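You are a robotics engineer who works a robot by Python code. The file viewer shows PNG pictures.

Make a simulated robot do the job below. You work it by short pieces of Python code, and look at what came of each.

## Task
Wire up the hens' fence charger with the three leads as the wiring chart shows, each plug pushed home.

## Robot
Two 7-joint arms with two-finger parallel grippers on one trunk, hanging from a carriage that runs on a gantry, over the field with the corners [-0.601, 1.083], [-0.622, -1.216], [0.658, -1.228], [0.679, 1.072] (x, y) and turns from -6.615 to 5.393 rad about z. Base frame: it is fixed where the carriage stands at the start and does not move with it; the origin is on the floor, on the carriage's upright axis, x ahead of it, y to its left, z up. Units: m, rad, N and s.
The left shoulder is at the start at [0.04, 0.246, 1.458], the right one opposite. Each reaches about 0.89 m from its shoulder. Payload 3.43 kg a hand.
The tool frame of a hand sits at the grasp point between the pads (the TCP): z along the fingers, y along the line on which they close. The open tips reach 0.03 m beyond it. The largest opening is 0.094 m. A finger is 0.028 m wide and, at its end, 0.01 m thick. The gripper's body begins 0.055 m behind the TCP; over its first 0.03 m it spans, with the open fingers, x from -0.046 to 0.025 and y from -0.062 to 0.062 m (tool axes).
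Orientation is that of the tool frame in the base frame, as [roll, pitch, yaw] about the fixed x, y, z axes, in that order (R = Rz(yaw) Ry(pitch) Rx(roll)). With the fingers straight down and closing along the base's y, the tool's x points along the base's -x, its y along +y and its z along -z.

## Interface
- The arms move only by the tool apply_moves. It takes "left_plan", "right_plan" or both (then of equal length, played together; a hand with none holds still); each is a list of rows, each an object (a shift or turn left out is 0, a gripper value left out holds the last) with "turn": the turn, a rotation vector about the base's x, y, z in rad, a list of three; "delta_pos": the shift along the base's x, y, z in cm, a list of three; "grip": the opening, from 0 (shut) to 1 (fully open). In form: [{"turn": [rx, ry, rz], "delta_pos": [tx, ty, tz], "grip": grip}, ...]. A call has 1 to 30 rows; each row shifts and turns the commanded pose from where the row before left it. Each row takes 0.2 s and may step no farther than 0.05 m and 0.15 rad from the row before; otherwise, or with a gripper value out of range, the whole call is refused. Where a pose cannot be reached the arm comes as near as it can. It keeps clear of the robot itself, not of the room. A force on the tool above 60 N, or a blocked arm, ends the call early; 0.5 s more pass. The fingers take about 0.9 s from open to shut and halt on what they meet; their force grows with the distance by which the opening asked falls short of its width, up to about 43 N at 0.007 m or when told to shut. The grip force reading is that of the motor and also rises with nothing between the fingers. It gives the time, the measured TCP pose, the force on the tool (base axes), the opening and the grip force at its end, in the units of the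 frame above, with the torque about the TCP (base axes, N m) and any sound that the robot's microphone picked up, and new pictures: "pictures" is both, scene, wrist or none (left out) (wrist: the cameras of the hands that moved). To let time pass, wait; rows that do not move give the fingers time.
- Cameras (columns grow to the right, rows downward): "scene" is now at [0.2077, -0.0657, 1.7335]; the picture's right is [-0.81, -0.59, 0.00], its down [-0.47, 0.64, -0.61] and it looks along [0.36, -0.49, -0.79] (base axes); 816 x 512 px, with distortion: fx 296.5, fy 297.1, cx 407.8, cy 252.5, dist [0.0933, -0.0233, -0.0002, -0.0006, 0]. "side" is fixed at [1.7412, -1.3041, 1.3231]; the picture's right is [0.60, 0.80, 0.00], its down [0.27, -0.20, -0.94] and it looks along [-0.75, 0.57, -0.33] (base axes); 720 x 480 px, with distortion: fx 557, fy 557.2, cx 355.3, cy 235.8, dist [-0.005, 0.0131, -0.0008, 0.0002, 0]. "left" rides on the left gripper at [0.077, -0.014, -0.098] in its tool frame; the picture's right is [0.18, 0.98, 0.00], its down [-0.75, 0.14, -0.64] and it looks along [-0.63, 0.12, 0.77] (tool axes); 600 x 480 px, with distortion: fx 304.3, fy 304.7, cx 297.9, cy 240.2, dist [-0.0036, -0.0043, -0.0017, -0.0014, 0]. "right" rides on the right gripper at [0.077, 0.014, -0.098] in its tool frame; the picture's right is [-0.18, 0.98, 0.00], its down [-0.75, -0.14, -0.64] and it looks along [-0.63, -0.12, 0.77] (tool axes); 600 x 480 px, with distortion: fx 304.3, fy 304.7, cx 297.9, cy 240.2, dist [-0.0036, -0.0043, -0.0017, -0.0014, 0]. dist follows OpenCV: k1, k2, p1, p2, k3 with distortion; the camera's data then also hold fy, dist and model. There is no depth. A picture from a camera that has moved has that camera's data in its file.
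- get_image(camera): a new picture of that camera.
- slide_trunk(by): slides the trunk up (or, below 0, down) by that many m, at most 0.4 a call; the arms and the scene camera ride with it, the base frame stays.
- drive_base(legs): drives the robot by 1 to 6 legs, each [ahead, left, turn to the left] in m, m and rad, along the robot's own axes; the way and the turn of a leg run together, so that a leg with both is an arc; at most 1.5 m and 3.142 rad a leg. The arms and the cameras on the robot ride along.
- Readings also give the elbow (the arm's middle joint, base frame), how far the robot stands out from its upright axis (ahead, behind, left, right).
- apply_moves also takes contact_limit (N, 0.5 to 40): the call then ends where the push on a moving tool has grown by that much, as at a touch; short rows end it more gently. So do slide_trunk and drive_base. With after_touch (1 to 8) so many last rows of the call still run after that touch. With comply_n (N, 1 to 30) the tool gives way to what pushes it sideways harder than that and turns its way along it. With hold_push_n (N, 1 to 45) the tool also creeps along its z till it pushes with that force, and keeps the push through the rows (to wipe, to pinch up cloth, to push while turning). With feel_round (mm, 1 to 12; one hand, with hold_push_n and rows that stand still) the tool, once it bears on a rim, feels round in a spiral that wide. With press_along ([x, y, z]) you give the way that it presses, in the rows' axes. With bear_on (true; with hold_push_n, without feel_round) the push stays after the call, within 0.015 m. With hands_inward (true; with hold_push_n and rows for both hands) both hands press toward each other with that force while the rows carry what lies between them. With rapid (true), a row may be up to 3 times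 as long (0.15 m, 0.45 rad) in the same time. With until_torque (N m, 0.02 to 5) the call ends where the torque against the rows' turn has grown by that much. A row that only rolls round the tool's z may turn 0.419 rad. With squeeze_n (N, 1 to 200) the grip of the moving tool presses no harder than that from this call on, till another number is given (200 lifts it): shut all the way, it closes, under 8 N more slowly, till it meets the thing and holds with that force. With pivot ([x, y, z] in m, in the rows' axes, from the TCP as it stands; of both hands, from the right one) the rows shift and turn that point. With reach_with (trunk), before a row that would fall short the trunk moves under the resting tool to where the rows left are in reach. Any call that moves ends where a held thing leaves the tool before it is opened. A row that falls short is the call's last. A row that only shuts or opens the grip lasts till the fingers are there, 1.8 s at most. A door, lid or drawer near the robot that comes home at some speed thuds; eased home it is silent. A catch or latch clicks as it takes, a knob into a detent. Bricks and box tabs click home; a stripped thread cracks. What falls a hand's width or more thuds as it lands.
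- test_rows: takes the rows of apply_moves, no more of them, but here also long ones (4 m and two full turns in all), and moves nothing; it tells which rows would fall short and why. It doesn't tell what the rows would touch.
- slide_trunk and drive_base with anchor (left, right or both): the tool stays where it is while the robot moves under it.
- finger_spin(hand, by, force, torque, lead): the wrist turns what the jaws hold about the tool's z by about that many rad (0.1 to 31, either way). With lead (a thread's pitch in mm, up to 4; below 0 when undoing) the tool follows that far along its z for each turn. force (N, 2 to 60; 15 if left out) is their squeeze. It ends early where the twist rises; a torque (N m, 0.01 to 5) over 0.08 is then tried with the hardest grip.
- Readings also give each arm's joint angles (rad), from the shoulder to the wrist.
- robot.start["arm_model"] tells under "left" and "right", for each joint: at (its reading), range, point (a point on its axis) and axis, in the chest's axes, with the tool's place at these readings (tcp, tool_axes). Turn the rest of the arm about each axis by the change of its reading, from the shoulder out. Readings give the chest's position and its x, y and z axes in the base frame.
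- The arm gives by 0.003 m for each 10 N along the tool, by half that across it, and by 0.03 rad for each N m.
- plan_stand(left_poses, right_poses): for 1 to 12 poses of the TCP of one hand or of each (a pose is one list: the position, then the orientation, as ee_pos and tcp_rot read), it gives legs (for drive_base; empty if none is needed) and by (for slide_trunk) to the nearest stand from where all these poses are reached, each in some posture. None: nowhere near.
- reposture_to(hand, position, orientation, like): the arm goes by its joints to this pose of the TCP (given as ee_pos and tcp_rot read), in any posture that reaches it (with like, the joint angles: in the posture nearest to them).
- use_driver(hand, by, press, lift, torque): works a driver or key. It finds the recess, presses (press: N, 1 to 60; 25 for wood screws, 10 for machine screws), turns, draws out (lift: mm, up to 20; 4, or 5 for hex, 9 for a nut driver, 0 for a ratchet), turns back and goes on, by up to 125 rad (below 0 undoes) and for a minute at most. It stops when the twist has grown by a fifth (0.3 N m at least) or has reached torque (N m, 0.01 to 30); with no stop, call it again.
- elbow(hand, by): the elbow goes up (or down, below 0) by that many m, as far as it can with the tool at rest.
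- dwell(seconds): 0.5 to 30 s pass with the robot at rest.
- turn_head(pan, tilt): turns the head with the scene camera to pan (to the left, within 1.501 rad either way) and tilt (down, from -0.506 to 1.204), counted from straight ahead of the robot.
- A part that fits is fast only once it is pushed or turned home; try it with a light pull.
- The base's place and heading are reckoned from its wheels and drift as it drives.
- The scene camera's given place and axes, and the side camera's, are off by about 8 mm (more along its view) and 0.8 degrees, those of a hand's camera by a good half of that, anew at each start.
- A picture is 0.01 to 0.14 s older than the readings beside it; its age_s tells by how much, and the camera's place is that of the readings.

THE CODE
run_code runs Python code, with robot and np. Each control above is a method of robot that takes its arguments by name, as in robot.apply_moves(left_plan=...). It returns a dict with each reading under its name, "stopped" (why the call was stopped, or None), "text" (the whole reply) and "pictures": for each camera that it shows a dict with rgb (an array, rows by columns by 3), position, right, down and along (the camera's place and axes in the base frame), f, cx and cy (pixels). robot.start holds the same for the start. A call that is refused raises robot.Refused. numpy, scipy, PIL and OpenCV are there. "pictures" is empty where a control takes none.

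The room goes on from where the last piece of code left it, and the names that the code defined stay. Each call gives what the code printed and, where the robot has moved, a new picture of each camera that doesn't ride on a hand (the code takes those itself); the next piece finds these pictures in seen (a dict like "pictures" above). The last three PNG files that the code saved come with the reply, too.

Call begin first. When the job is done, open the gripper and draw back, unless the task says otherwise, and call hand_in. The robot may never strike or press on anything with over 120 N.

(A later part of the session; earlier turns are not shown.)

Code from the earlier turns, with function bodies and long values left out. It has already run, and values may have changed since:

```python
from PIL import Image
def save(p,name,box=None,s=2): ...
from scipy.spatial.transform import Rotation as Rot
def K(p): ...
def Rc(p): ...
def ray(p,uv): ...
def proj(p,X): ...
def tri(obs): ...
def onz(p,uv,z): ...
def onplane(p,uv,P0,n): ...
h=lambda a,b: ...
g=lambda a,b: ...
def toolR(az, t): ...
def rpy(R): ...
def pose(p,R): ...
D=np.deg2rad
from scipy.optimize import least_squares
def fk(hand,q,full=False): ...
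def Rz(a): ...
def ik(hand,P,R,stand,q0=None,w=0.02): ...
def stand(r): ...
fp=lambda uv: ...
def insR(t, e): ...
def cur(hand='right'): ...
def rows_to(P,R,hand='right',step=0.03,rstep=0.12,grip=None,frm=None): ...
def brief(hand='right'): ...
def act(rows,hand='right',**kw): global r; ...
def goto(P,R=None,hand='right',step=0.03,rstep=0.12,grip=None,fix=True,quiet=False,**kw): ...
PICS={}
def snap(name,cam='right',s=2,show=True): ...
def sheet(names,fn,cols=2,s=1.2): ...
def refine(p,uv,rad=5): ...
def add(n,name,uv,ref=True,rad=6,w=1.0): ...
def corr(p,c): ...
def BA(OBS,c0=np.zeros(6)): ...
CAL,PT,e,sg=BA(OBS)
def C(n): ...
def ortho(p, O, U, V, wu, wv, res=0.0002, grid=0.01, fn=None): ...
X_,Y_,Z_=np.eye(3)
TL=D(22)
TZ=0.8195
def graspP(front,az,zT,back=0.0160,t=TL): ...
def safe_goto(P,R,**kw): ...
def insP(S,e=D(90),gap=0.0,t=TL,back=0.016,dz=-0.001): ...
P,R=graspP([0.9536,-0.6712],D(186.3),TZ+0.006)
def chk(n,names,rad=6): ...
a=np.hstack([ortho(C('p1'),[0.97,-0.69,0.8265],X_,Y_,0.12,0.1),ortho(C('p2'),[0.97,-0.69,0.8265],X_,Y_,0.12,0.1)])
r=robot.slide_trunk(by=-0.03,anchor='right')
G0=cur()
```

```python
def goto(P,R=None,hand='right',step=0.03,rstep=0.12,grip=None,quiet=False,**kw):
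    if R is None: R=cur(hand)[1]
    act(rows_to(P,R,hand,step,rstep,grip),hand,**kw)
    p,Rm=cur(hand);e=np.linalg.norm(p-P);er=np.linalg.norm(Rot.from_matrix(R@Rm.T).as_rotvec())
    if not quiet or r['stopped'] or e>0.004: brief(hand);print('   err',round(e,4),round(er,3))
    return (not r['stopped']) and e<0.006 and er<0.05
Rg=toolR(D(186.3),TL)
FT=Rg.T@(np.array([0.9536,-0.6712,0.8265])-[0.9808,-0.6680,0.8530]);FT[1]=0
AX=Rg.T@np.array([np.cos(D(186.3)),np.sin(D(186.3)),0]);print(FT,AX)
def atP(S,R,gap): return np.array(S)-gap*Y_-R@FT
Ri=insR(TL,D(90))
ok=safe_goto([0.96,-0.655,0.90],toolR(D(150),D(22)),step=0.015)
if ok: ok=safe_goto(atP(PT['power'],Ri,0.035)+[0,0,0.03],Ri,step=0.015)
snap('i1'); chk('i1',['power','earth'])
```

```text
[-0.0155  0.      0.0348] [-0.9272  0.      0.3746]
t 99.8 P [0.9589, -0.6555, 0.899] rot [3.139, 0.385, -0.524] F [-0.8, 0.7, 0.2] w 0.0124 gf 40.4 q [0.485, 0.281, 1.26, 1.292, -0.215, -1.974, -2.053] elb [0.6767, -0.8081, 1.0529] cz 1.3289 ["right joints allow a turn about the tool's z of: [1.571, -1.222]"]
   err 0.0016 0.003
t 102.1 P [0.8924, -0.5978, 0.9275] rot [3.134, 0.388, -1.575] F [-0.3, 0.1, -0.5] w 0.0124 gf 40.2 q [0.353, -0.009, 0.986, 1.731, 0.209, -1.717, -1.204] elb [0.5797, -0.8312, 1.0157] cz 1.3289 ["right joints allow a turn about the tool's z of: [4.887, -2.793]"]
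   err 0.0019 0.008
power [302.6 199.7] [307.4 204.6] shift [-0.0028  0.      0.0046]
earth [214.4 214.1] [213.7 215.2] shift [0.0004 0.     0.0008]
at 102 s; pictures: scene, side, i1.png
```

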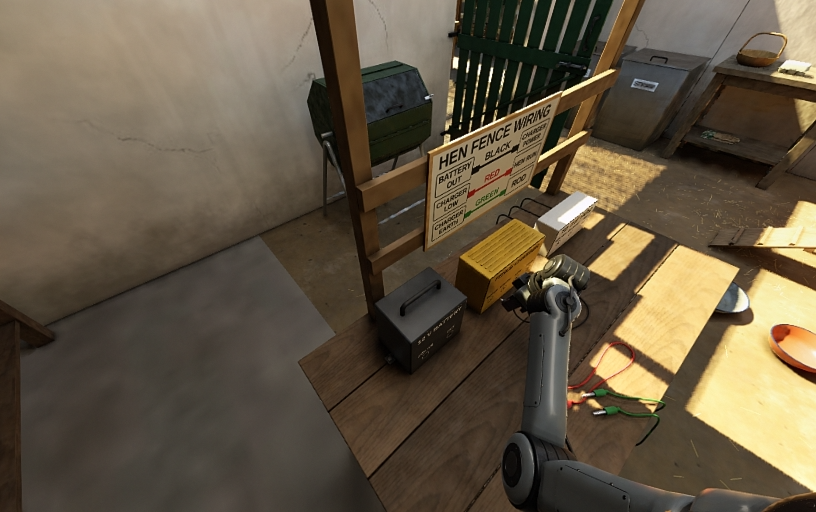

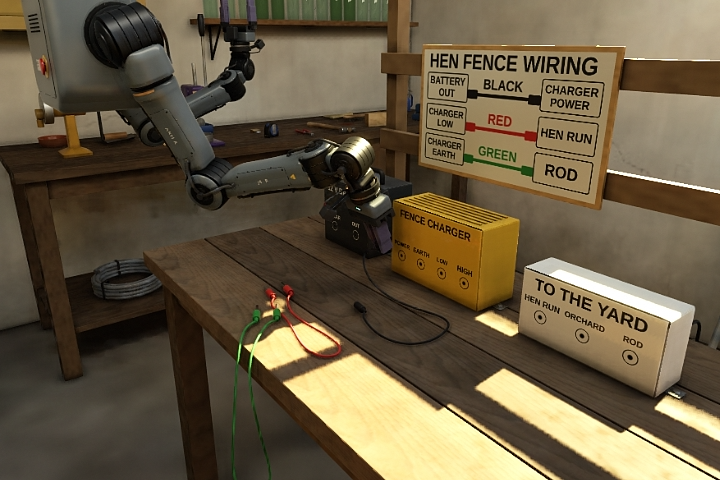

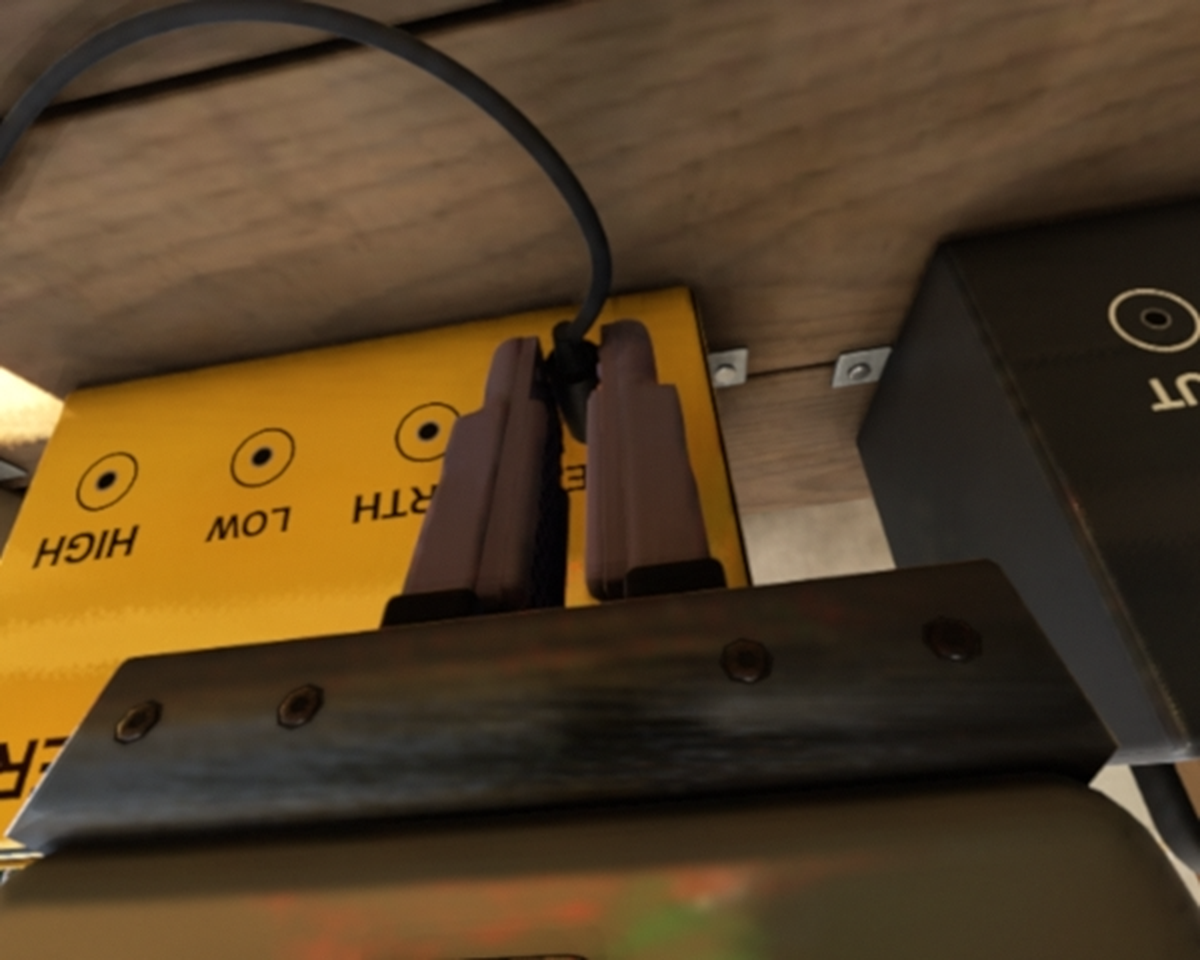

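```python
def locate(n,names,rad=5,verbose=True):
    p=C(n);ob=[]
    for k in names:
        uv=proj(p,PT[k])[0]
        if 8<uv[0]<592 and 8<uv[1]<472: ob.append((k,np.array(refine(PICS[n],uv,rad if k not in('out','solar') else 4))))
    f=lambda d:np.r_[np.ravel([proj(p,PT[k]+d)[0]-u for k,u in ob]),d/0.002*0.4]
    s=least_squares(f,np.zeros(3),x_scale=0.001)
    if verbose: print('locate',[k for k,u in ob],'shift',s.x,'res',np.round(s.fun[:-3],1))
    return s.x
d=locate('i1',['earth','low','high','out'])
safe_goto(atP(PT['power']+d,Ri,0.016),Ri,step=0.01)
snap('i2'); d=locate('i2',['earth','low','high','out'])
Pc,Rm=cur();print('front minus socket',Pc+Rm@FT-(PT['power']+d),'axis',Rm@AX)
snap('sd','side',show=False);save(PICS['sd'],'a.png',box=(330,170,490,300),s=6)
```

```text
locate ['earth', 'low', 'high', 'out'] shift [ 0.0004 -0.0001  0.0008] res [ 0.  -0.1 -0.   0.   0.1  0.4 -0.  -0.2]
t 103.3 P [0.8923, -0.5808, 0.8953] rot [3.141, 0.38, -1.576] F [-0.1, 0.1, -0.6] w 0.0124 gf 40.2 q [0.367, -0.01, 0.984, 1.627, 0.202, -1.614, -1.199] elb [0.5797, -0.8221, 1.0183] cz 1.3289 ["right joints allow a turn about the tool's z of: [5.236, -3.142]"]
   err 0.0023 0.006
locate ['earth', 'low', 'high'] shift [ 0.0007 -0.0009  0.0005] res [-0.  -0.3 -0.  -0.1  0.1  0.4]
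front minus socket [ 0.0006 -0.0164 -0.0017] axis [ 0.005  1.    -0.004]
at 103 s; pictures: scene, side, i2.png, a.png
```

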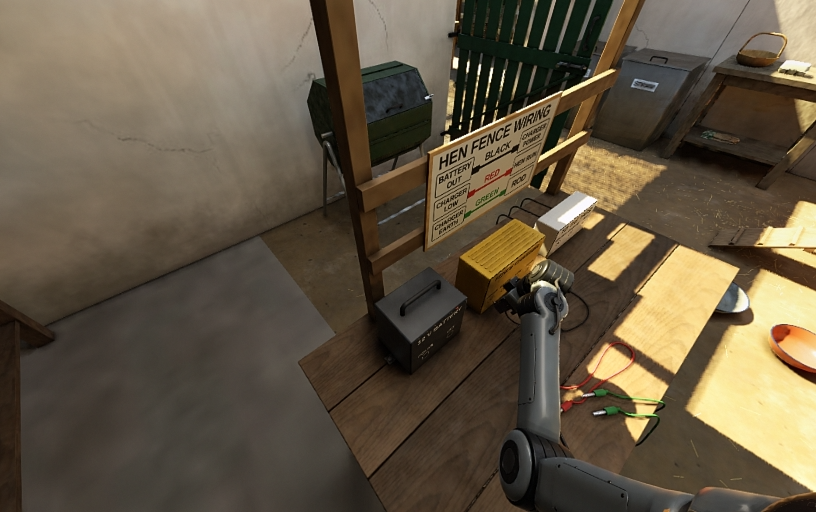

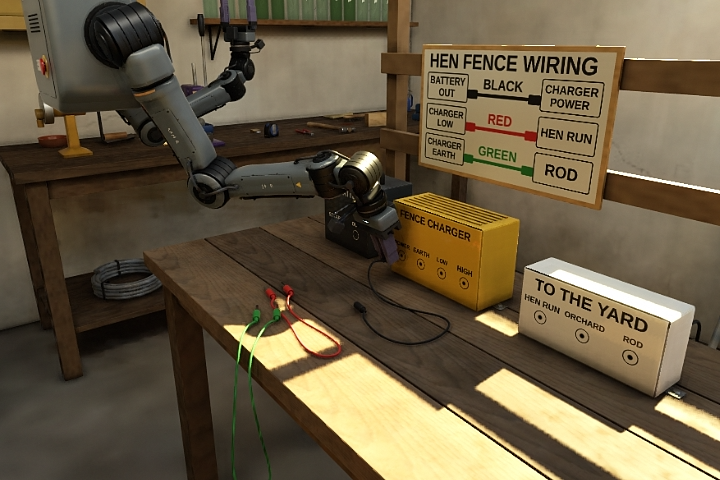

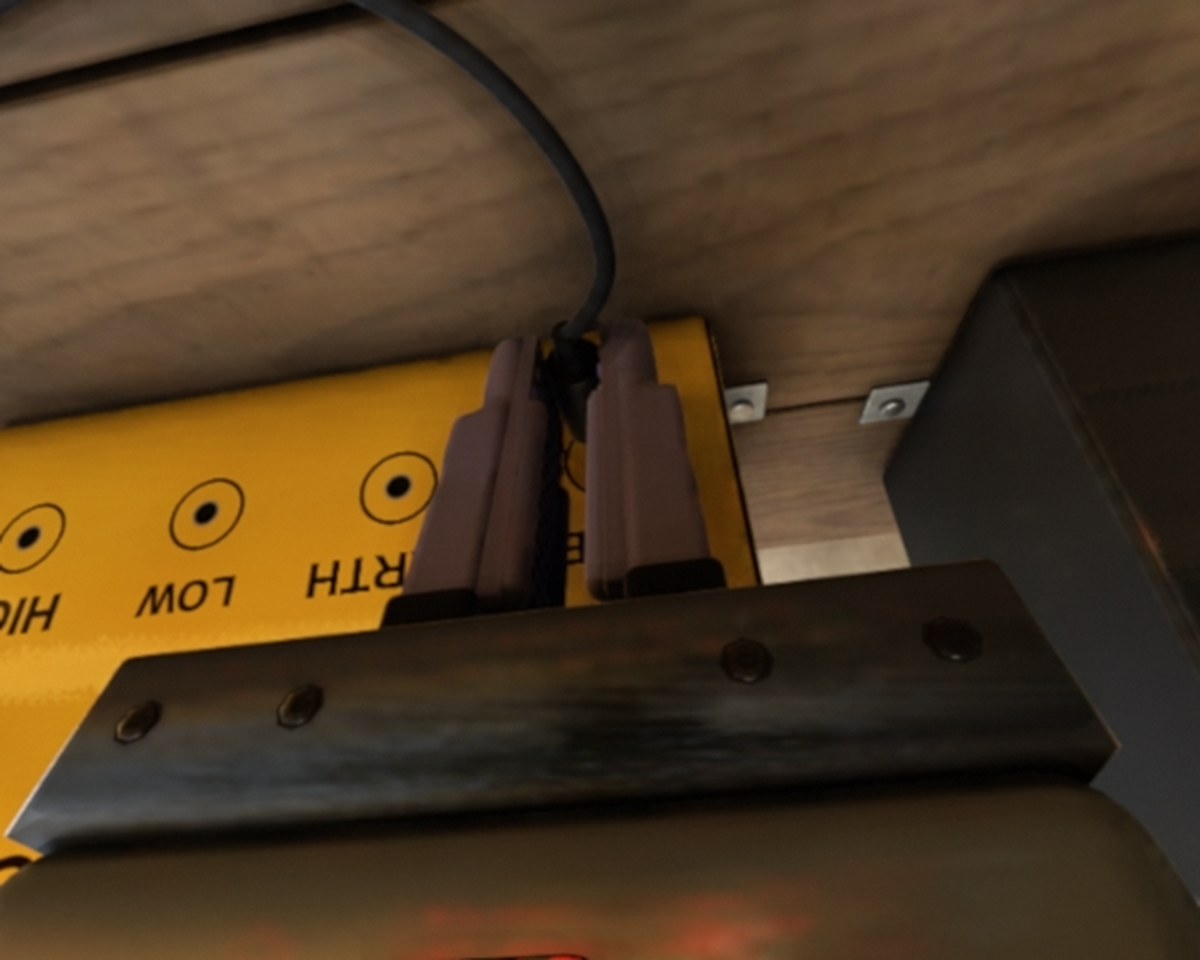

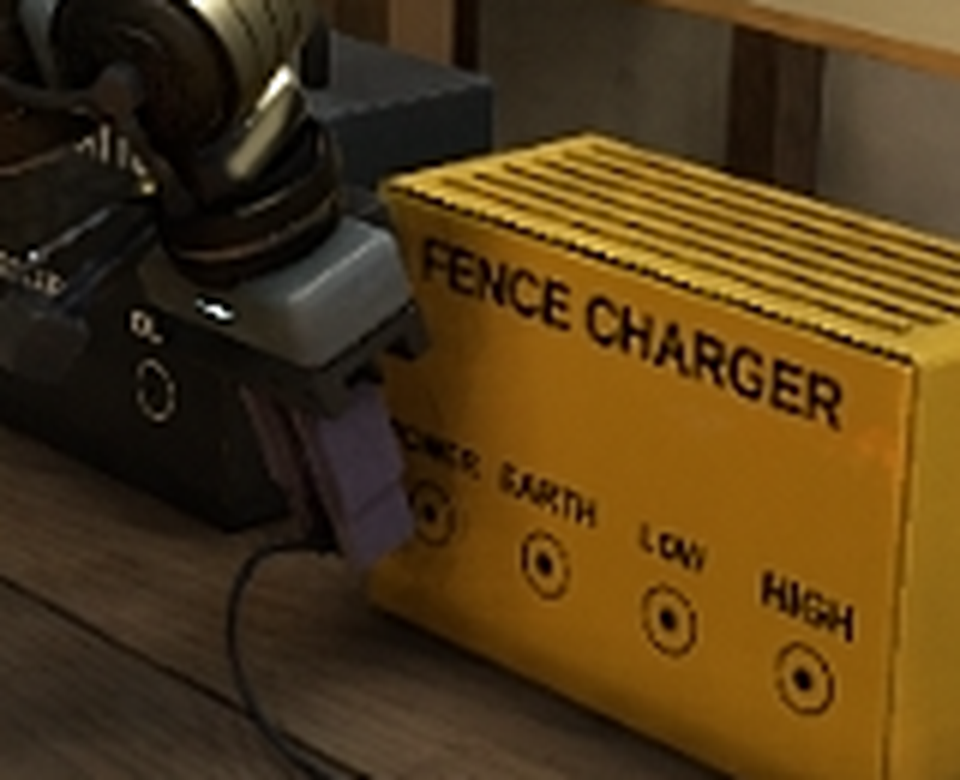

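```python
def mv(dmm,n=1,**kw):
    act([{'delta_pos':(np.array(dmm,float)/10/n).tolist()}]*n,**kw)
def state(sock,names,nm='cur',show=False):
    snap(nm,show=show); d=locate(nm,names,verbose=False);Pc,Rm=cur();e=Pc+Rm@FT-(PT[sock]+d)
    ex=[l for l in r['text'].split('\n') if not l.startswith(('left_','right_','clock','trunk','robot x','stands','chest','head','stops so','right joints'))]
    print('front-socket mm',np.round(e*1000,1),'F',r['right_force'],'T',r['right_ft_torque'],'w',r['right_gripper_width'],'P',r['right_ee_pos'],ex)
    return e
NB=['earth','low','high']
mv([-0.6,2,1.7],2); e=state('power',NB)
mv([0,17,0],17,contact_limit=5); e=state('power',NB,show=True)
```

```text
front-socket mm [ -0.2 -15.3   1.8] F [-0.7, 0.7, 0.6] T [0.0, 0.02, 0.01] w 0.0124 P [0.8905, -0.5791, 0.8989] []
front-socket mm [ 0.  -6.9  1.6] F [1.8, -1.1, 0.0] T [-0.07, -0.06, -0.06] w 0.0124 P [0.8907, -0.5691, 0.8978] ["stopped in row 14 (right hand): the force on the tool changed by as much as was asked; the commanded pose now lies on the row's line, as far along as the tool got"]
at 107 s; pictures: scene, side, cur.png
```

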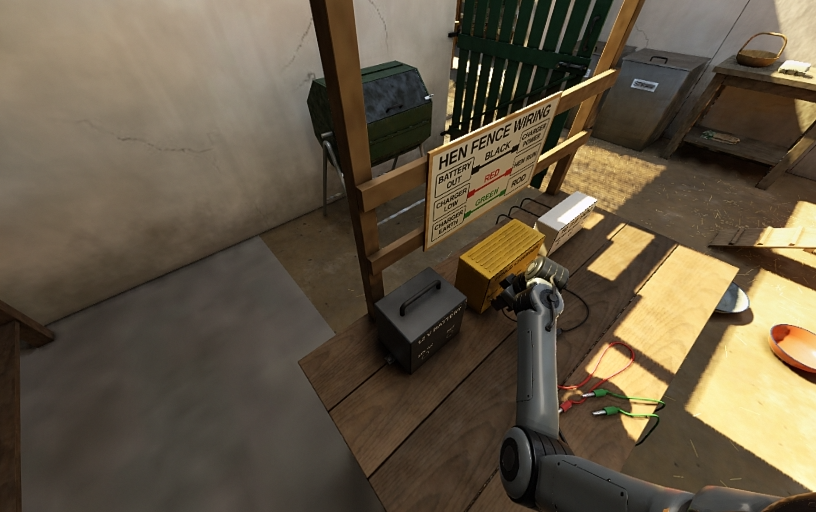

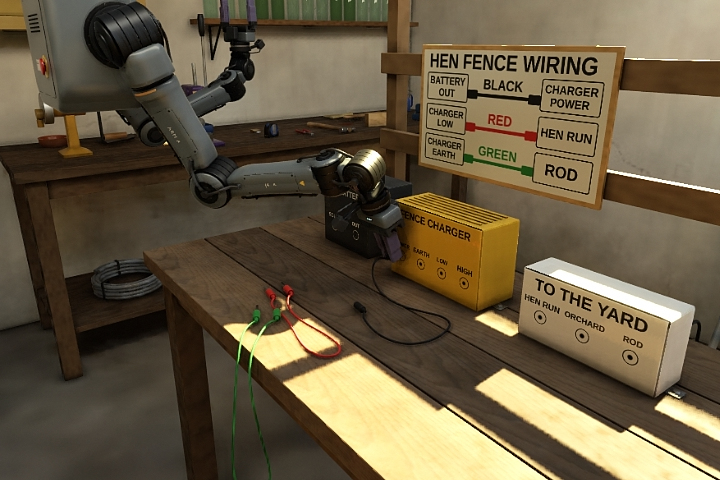

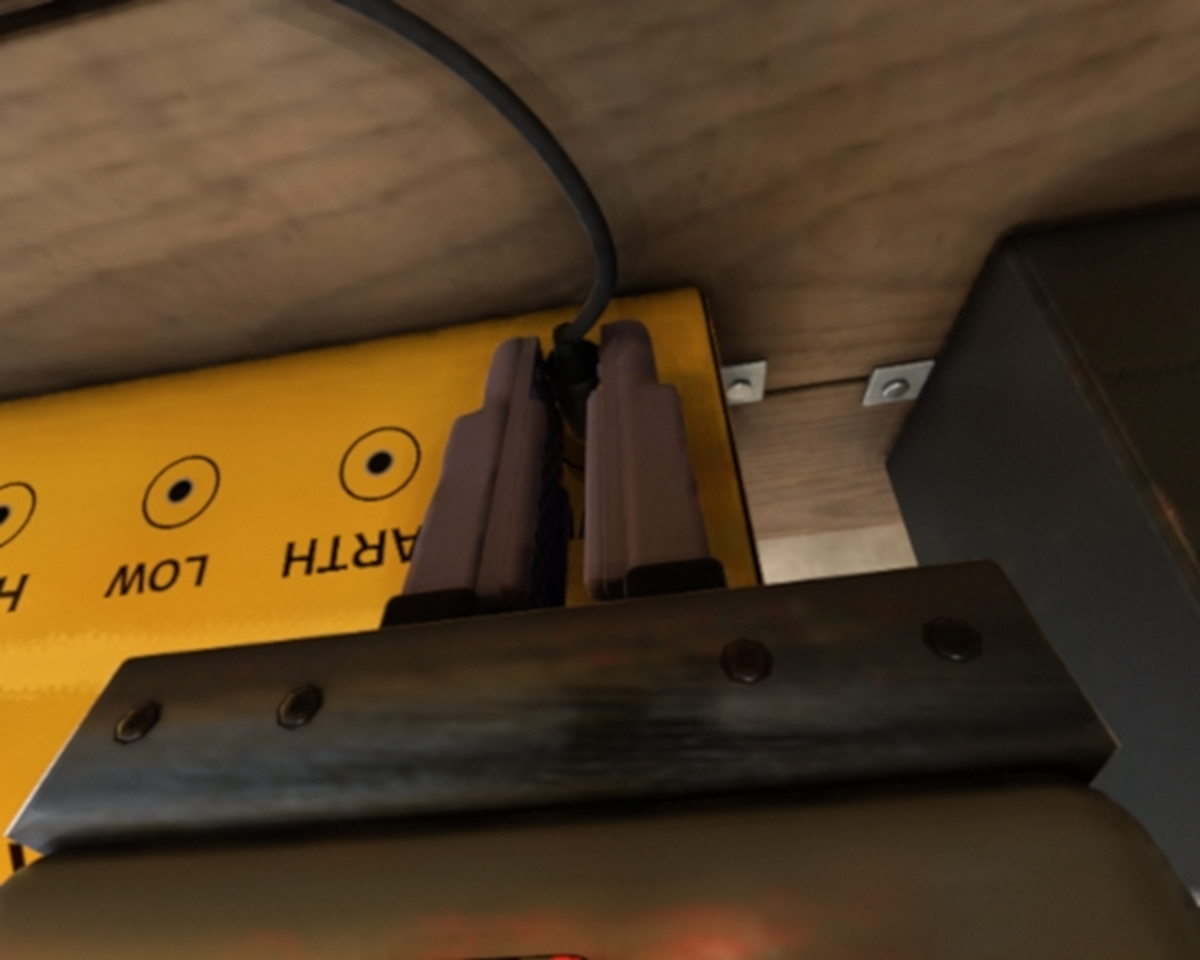

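```python
def locate6(n,names,rad=5):
    p=C(n);ob=[]
    for k in names:
        uv=proj(p,PT[k])[0]
        if 9<uv[0]<591 and 9<uv[1]<471: ob.append((k,np.array(refine(PICS[n],uv,rad if k not in('out','solar') else 4))))
    Pc=p['tcp'][0]
    T=lambda x,X:Pc+Rot.from_rotvec(x[3:]).apply(X-Pc)+x[:3]
    f=lambda x:np.r_[np.ravel([proj(p,T(x,PT[k]))[0]-u for k,u in ob])/0.25,x[:3]/0.002,x[3:]/0.004]
    s=least_squares(f,np.zeros(6),x_scale=0.001)
    return (lambda X:T(s.x,X)),s.x,[k for k,u in ob],s.fun[:-6]*0.25
def state(sock,names,nm='cur',show=False):
    snap(nm,show=show); T,x,used,res=locate6(nm,names);Pc,Rm=cur();e=Pc+Rm@FT-T(PT[sock])
    ex=[l[:150] for l in r['text'].split('\n') if not l.startswith(('left_','right_','clock','trunk','robot x','stands','chest','head','stops so','right joints'))]
    print('front-socket mm',np.round(e*1000,1),'F',r['right_force'],'T',r['right_ft_torque'],'w',r['right_gripper_width'],'P',r['right_ee_pos'],'shift',np.round(x*1000,1),used,'maxres',np.round(np.abs(res).max(),2) if len(res) else None,ex)
    return e
e=state('power',NB)
mv([0.4,0,0]); e=state('power',NB)
mv([0,10,0],14,contact_limit=15); e=state('power',NB,show=True)
```

```text
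front-socket mm [ 0.3 -6.5  1.3] F [1.8, -1.1, 0.0] T [-0.07, -0.06, -0.06] w 0.0124 P [0.8907, -0.5691, 0.8978] shift [-0.4  0.8 -0.   0.1 -0.5  0.9] ['earth', 'low'] maxres 0.03 ["stopped in row 14 (right hand): the force on the tool changed by as much as was asked; the commanded pose now lies on the row's line, as far along as "]
front-socket mm [ 0.2 -6.7  1.4] F [2.5, -1.4, -0.5] T [-0.06, -0.05, -0.06] w 0.0124 P [0.8907, -0.5691, 0.8978] shift [-0.3  1.  -0.2  0.1 -0.1  1. ] ['earth', 'low'] maxres 0.02 []
front-socket mm [1.7 0.3 2.2] F [-0.8, -8.4, 1.5] T [-0.13, 0.04, 0.02] w 0.0124 P [0.8923, -0.563, 0.8987] shift [-0.3  0.  -0.  -0.  -0.1  0.1] ['earth', 'low'] maxres 0.01 ['heard: snap']
at 110 s; pictures: scene, side, cur.png
```

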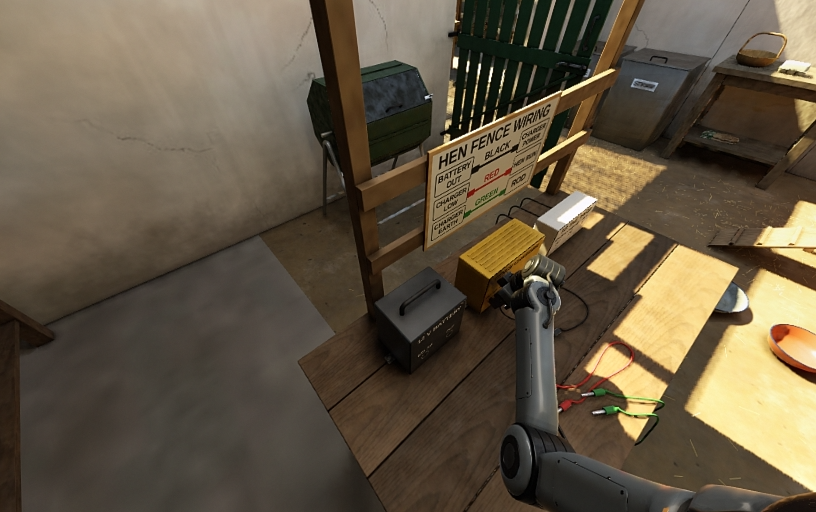

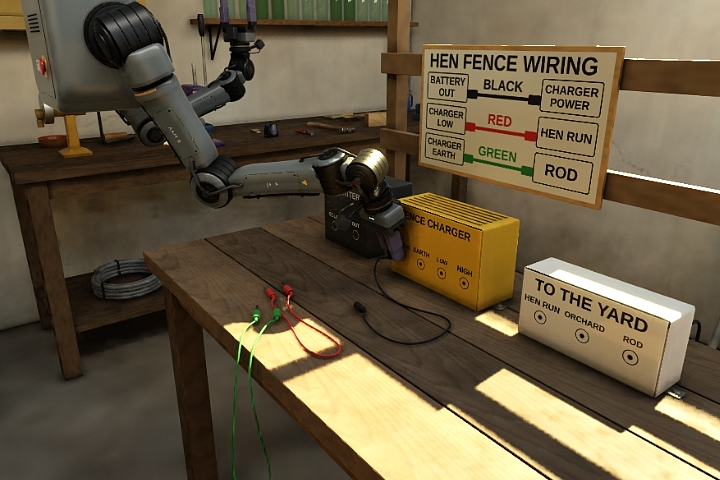

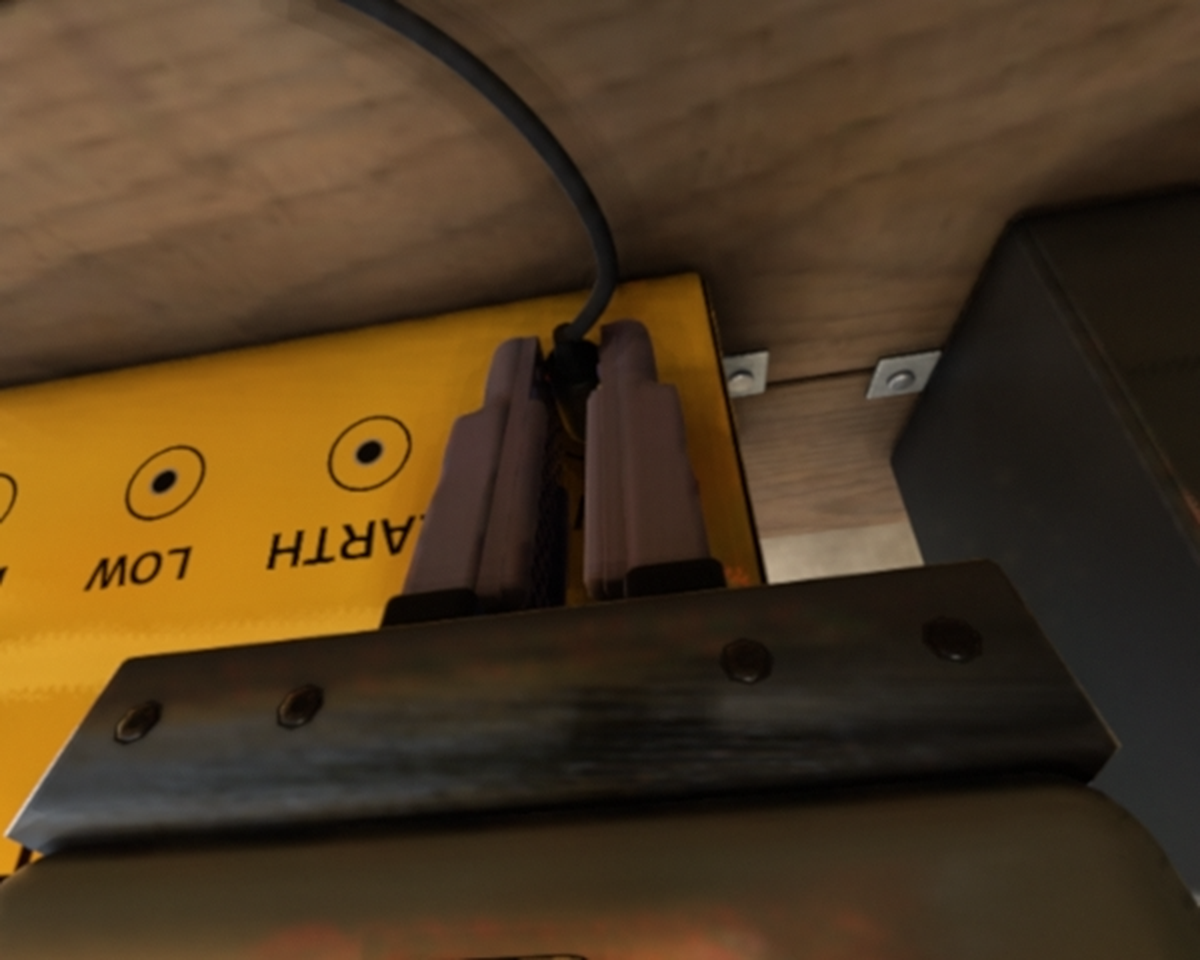

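```python
mv([0,1.5,0],3,contact_limit=10); e=state('power',NB)
def relax(target=0.0,n=4):
    global r
    for i in range(n):
        act([{},{},{}]);F=np.array(r['right_force'])-[0,target,0]
        if np.abs(F).max()<1.0: break
        mv(np.clip(F*0.2,-3,3),2)
    print('relaxed F',r['right_force'])
relax(); e=state('power',NB)
mv([0,-0.8,0],2); act([{},{},{}]); e=state('power',NB)
```

```text
front-socket mm [1.8 0.3 2.1] F [-1.7, -12.7, 3.0] T [-0.23, 0.04, 0.05] w 0.0124 P [0.8925, -0.5629, 0.8987] shift [-0.3  0.  -0.1 -0.   1.  -0.7] ['earth', 'low'] maxres 0.04 []
relaxed F [2.1, -3.0, -3.5]
front-socket mm [1.  0.4 1.8] F [2.1, -3.0, -3.5] T [-0.14, -0.04, -0.02] w 0.0124 P [0.8923, -0.563, 0.8985] shift [ 0.5  0.1  0.2  0.   2.1 -1.4] ['earth', 'low'] maxres 0.09 []
front-socket mm [1.  0.4 1.9] F [0.8, 0.2, -3.5] T [-0.08, -0.02, -0.03] w 0.0124 P [0.8923, -0.5631, 0.8985] shift [ 0.5  0.   0.2  0.   1.8 -1.2] ['earth', 'low'] maxres 0.08 []
at 118 s; pictures: scene, side
```

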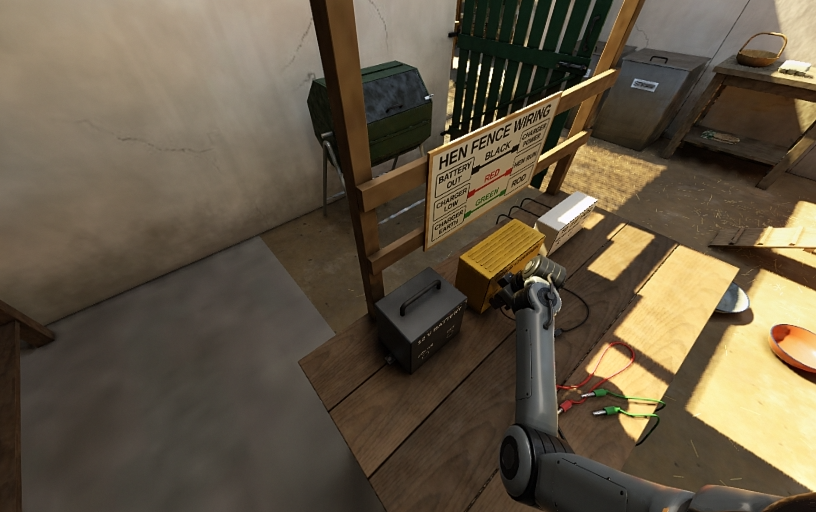

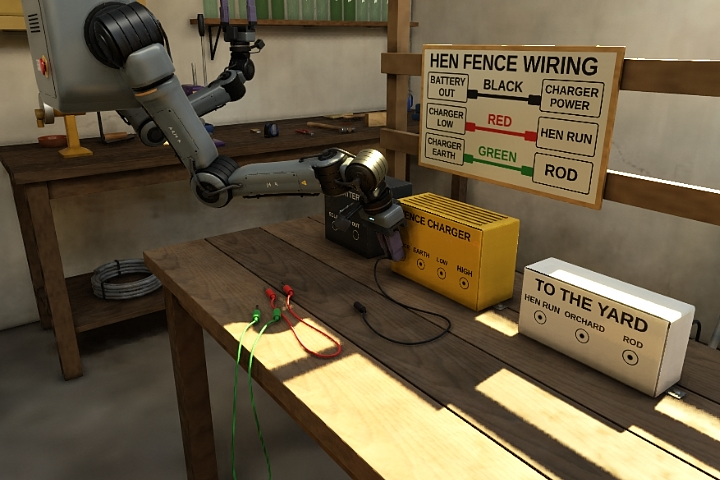

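```python
mv([0,-0.6,-0.4],2); act([{},{},{}]); e=state('power',NB)
mv([0,0.8,0],2); e=state('power',NB)
act([{'grip':0.3}]); 
Pc,Rm=cur()
goto(Pc-0.03*Rm[:,2]+[0,-0.005,0],Rm,step=0.008)
safe_goto([0.93,-0.635,0.93],toolR(D(105),D(25)))
snap('d1')
```

```text
front-socket mm [2.9 0.7 1.3] F [0.8, 0.0, -0.4] T [-0.01, 0.01, -0.01] w 0.0124 P [0.8924, -0.5631, 0.8984] shift [-1.3 -0.3  0.7  0.  -0.8 -0.3] ['earth', 'low'] maxres 0.04 []
front-socket mm [2.9 0.8 1.3] F [-0.1, 0.1, -0.4] T [0.0, -0.03, -0.02] w 0.0124 P [0.8924, -0.5631, 0.8984] shift [-1.3 -0.4  0.6  0.  -0.7 -0.4] ['earth', 'low'] maxres 0.04 []
t 121.7 P [0.8903, -0.579, 0.9255] rot [-3.134, 0.382, -1.572] F [0.5, -0.3, 0.2] w 0.0286 gf 0.0 q [0.361, 0.01, 0.941, 1.688, 0.206, -1.684, -1.157] elb [0.5852, -0.8269, 1.0181] cz 1.3294 ["right joints allow a turn about the tool's z of: [5.061, -2.967]"]
   err 0.0019 0.0
t 122.8 P [0.9307, -0.6356, 0.9295] rot [3.138, 0.437, -1.309] F [0.6, -0.4, 0.8] w 0.0286 gf 0.1 q [0.469, 0.061, 1.236, 1.651, 0.045, -1.84, -1.532] elb [0.6092, -0.8029, 1.036] cz 1.3295 ["right joints allow a turn about the tool's z of: [1.047, -2.269]"]
   err 0.001 0.004
at 123 s; pictures: scene, side, d1.png
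```

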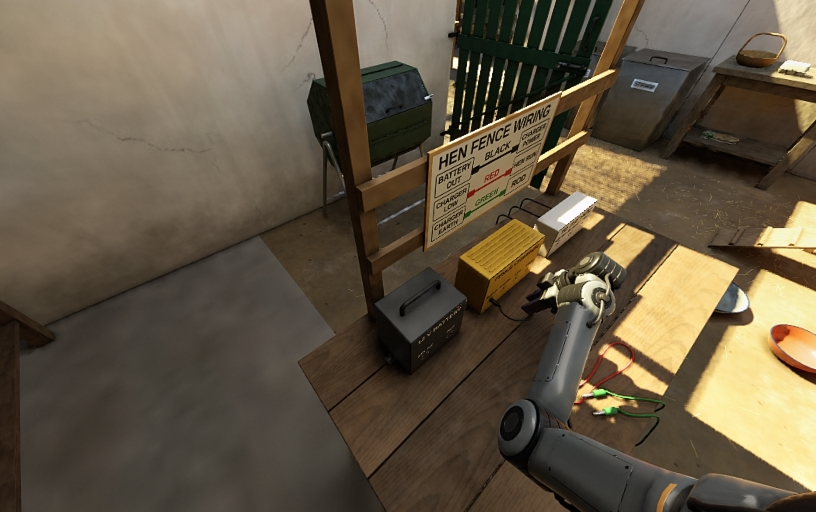

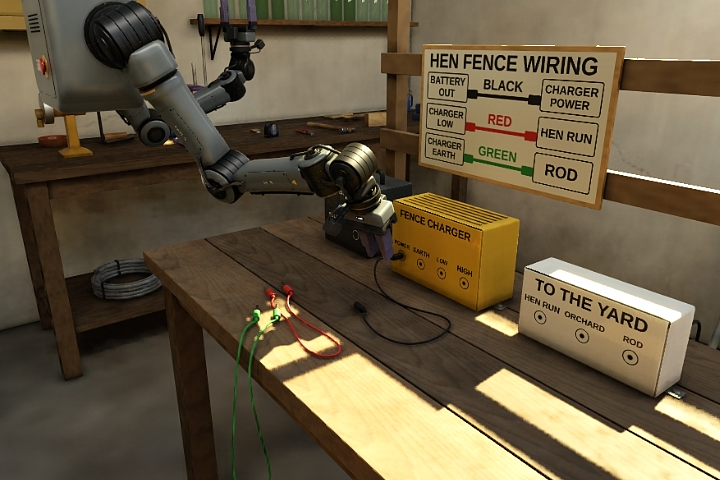

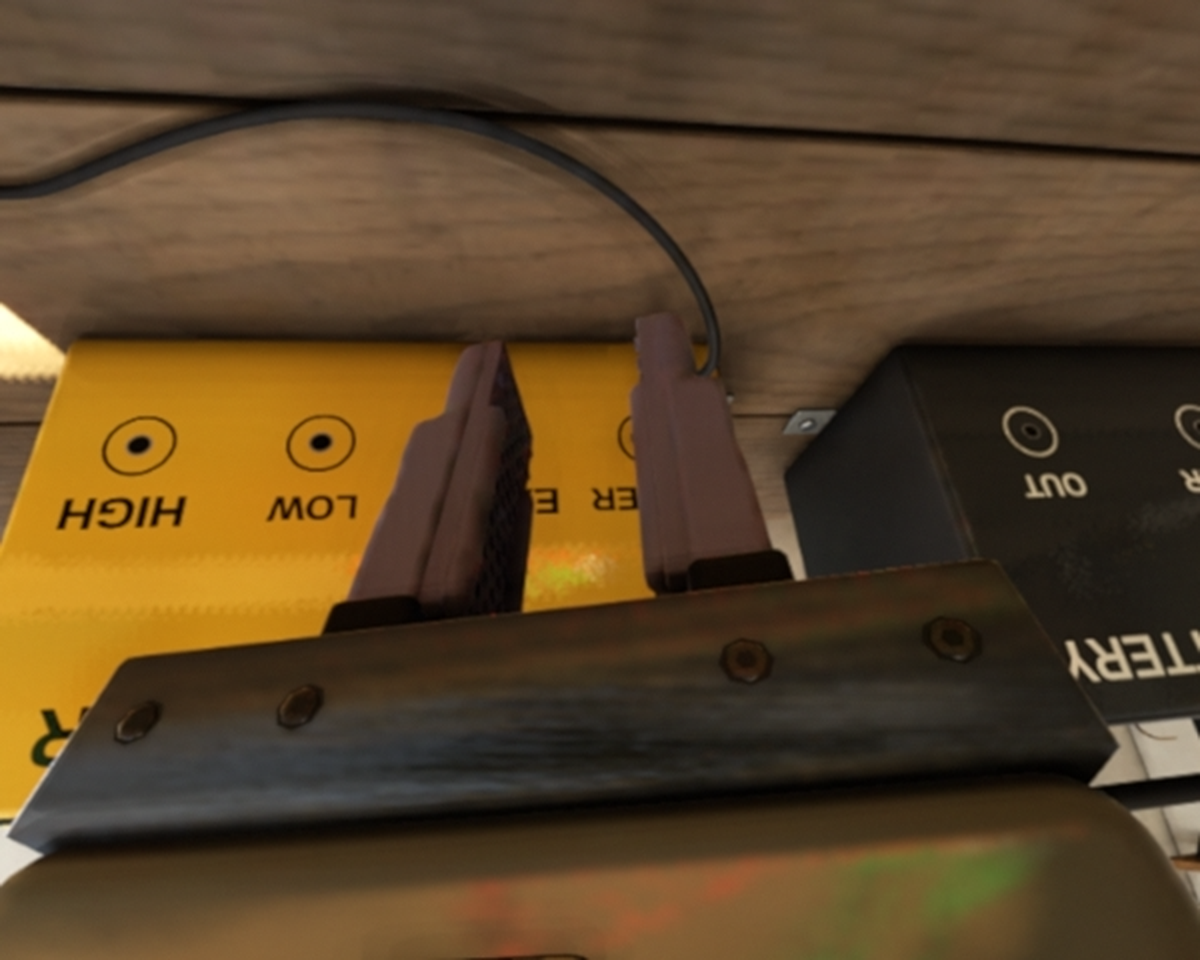

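```python
safe_goto([0.93,-0.67,0.925],toolR(D(115),D(0)),quiet=True); snap('v1')
safe_goto([0.94,-0.70,0.92],toolR(D(160),D(0)),quiet=True); snap('v2')
a=np.hstack([ortho(C('v1'),[0.97,-0.71,0.8265],X_,Y_,0.12,0.1),ortho(C('v2'),[0.97,-0.71,0.8265],X_,Y_,0.12,0.1)]);Image.fromarray(a).save('a.png')
```

```text
at 126 s; pictures: scene, side, v1.png, v2.png, a.png
```

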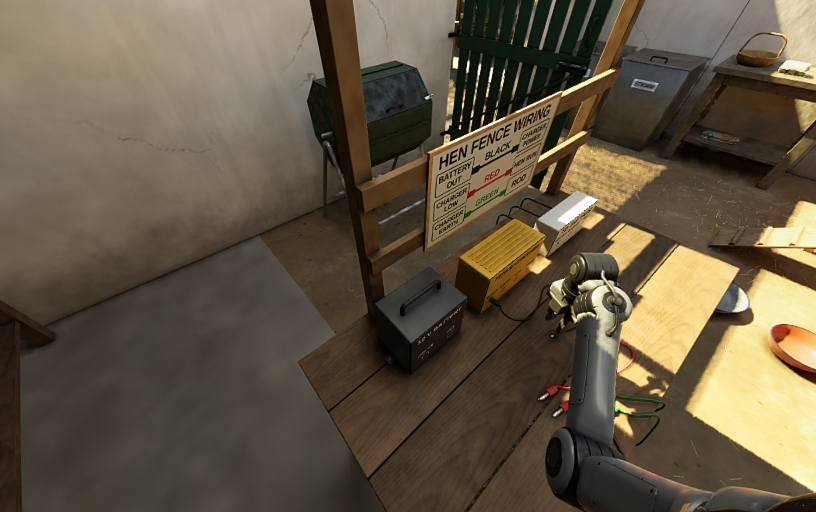

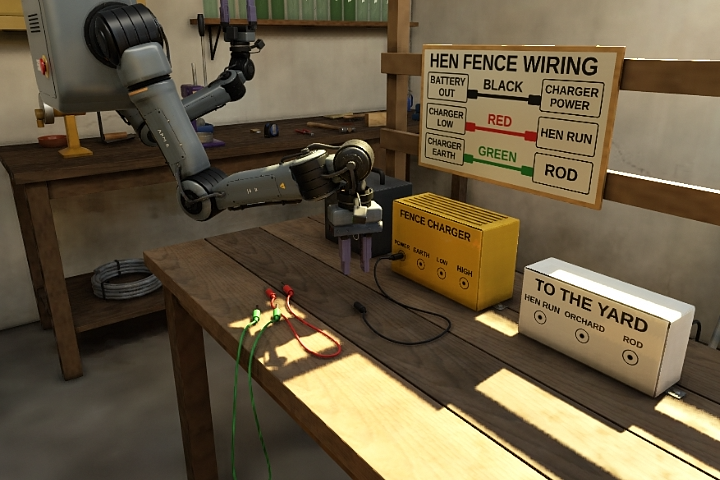

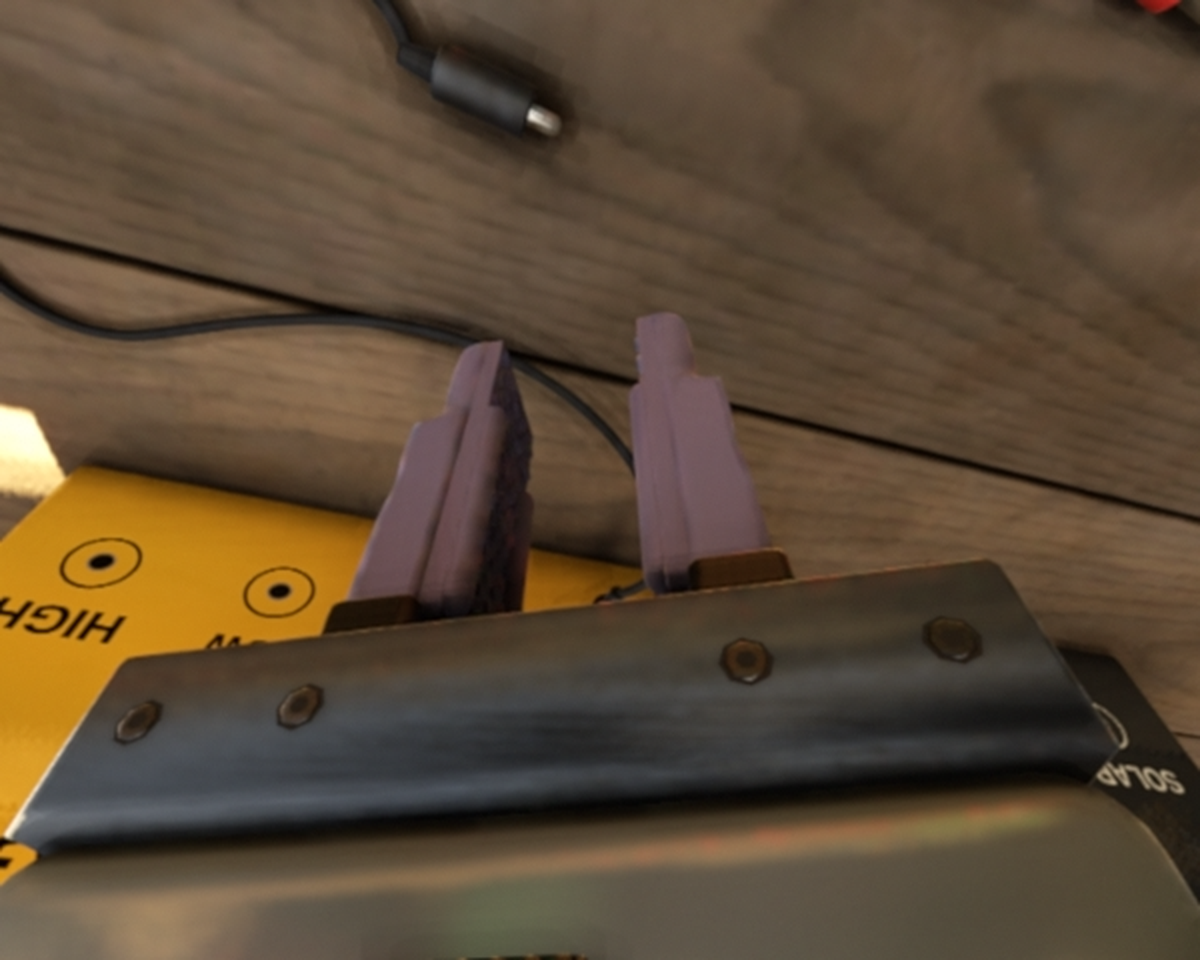

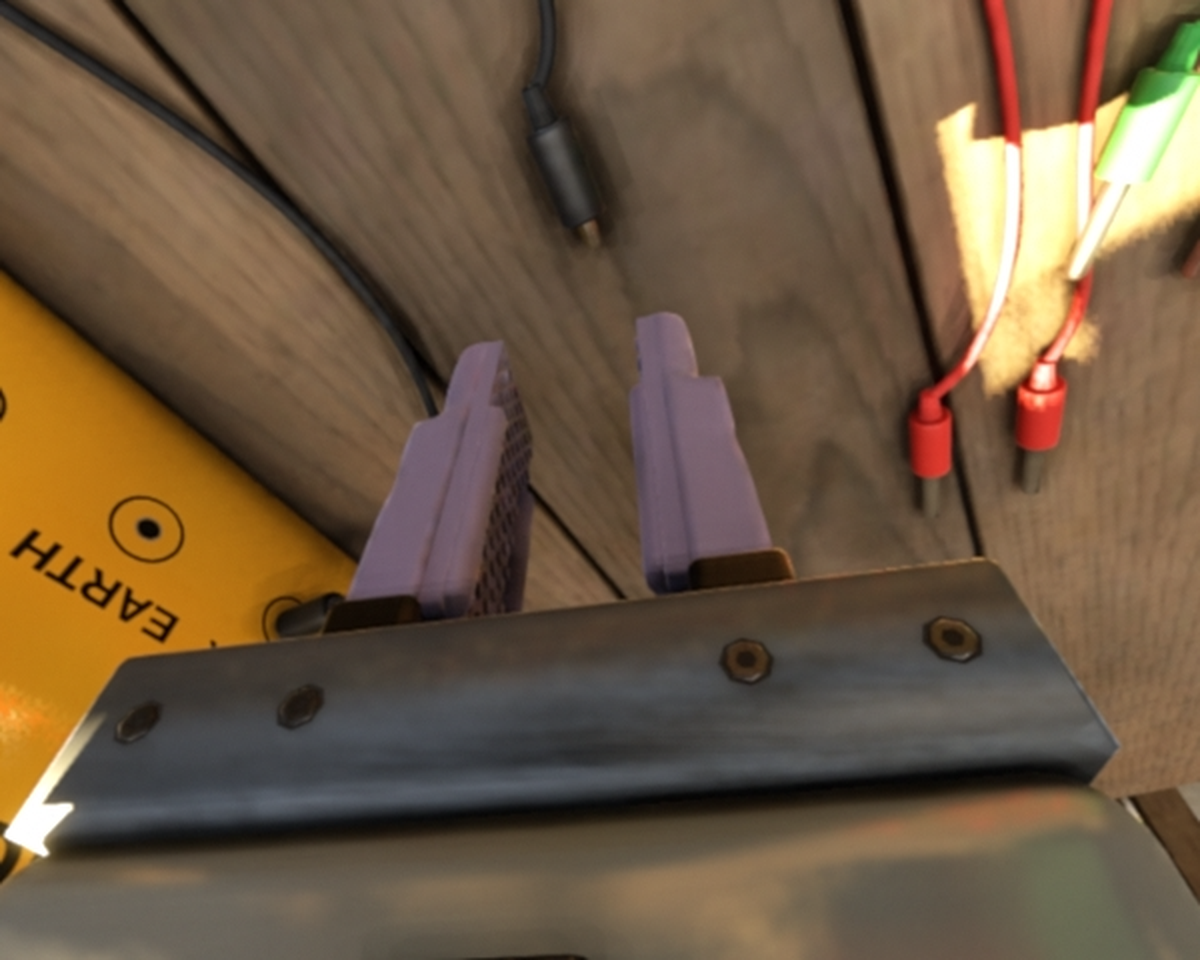

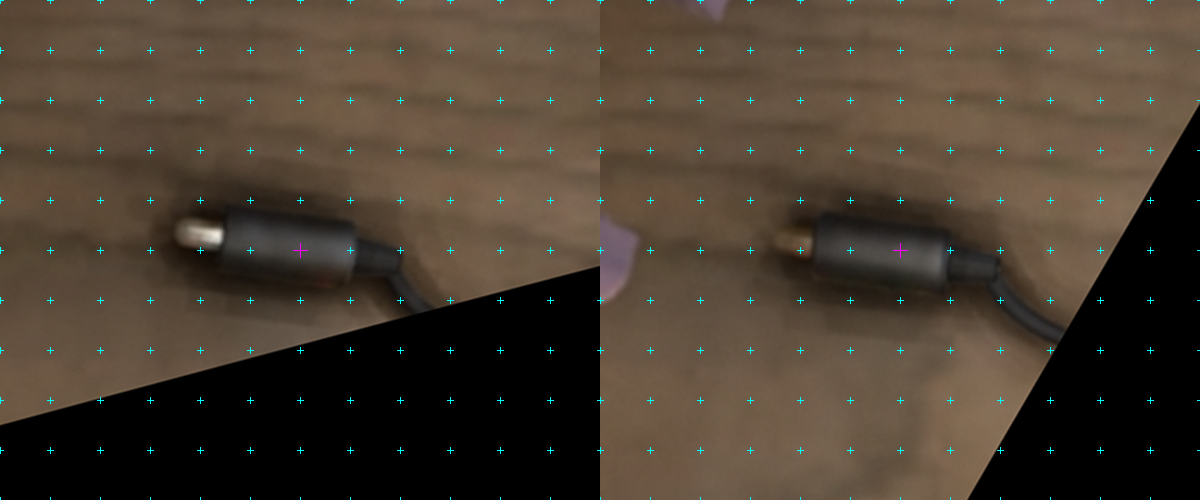

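```python
def hover(front,az,hgt=0.022,grip=0.3,t=TL,back=0.016):
    P,R=graspP(front,az,TZ+0.006,back,t)
    ok=safe_goto(P+[0,0,0.05],R,grip=grip,quiet=True) and safe_goto(P+[0,0,hgt],R)
    snap('hv',show=False)
    d=np.array([np.cos(az),np.sin(az),0]);n=np.cross(Z_,d)
    ortho(C('hv'),[front[0],front[1],0.8265],-d,-n,0.12,0.08,res=0.000125,fn='hv.png')
    return ok
def pick(front,az,t=TL,back=0.016,lift=20):
    global FT,AX,G0
    P,R=graspP(front,az,TZ+0.006,back,t)
    if not safe_goto(P+[0,0,0.007],R,quiet=True,step=0.01): return False
    act([{'delta_pos':[0,0,-0.1]}]*12,contact_limit=3); brief()
    zt=r['right_ee_pos'][2]
    if not r['stopped'] or abs(zt-(P[2]-0.0005))>0.002: print('odd touch',zt,P[2]);snap('odd');return False
    act([{'delta_pos':[0,0,0.02]}])
    act([{'grip':0.0}],squeeze_n=12)
    act([{'grip':0.0},{},{}],squeeze_n=200); brief()
    G0=cur();snap('g0',show=False)
    d=np.array([np.cos(az),np.sin(az),0])
    Pt=G0[0].copy();Pt[2]=P[2]-0.0003
    FT=R.T@(np.array([front[0],front[1],0.8265])-Pt);FT[1]=0;AX=R.T@d;print('FT',FT)
    mv([0,0,lift],4);brief();snap('g1',show=False)
    return True
PICS['ref1']=PICS['i2']
F,AZ=[0.9541,-0.7087],D(174)
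hover(F,AZ)
```

```text
NOT RUN right hand would fall short: row 3, 4 (row 3: joint 6 at its end (1 is at the shoulder); short by 0.012 m and 0.122 rad; another posture of the arm reaches the last pose; with reach_with the robot looks for a place from which the rows are in reach)
at 126 s; pictures: scene, side, hv.png
```

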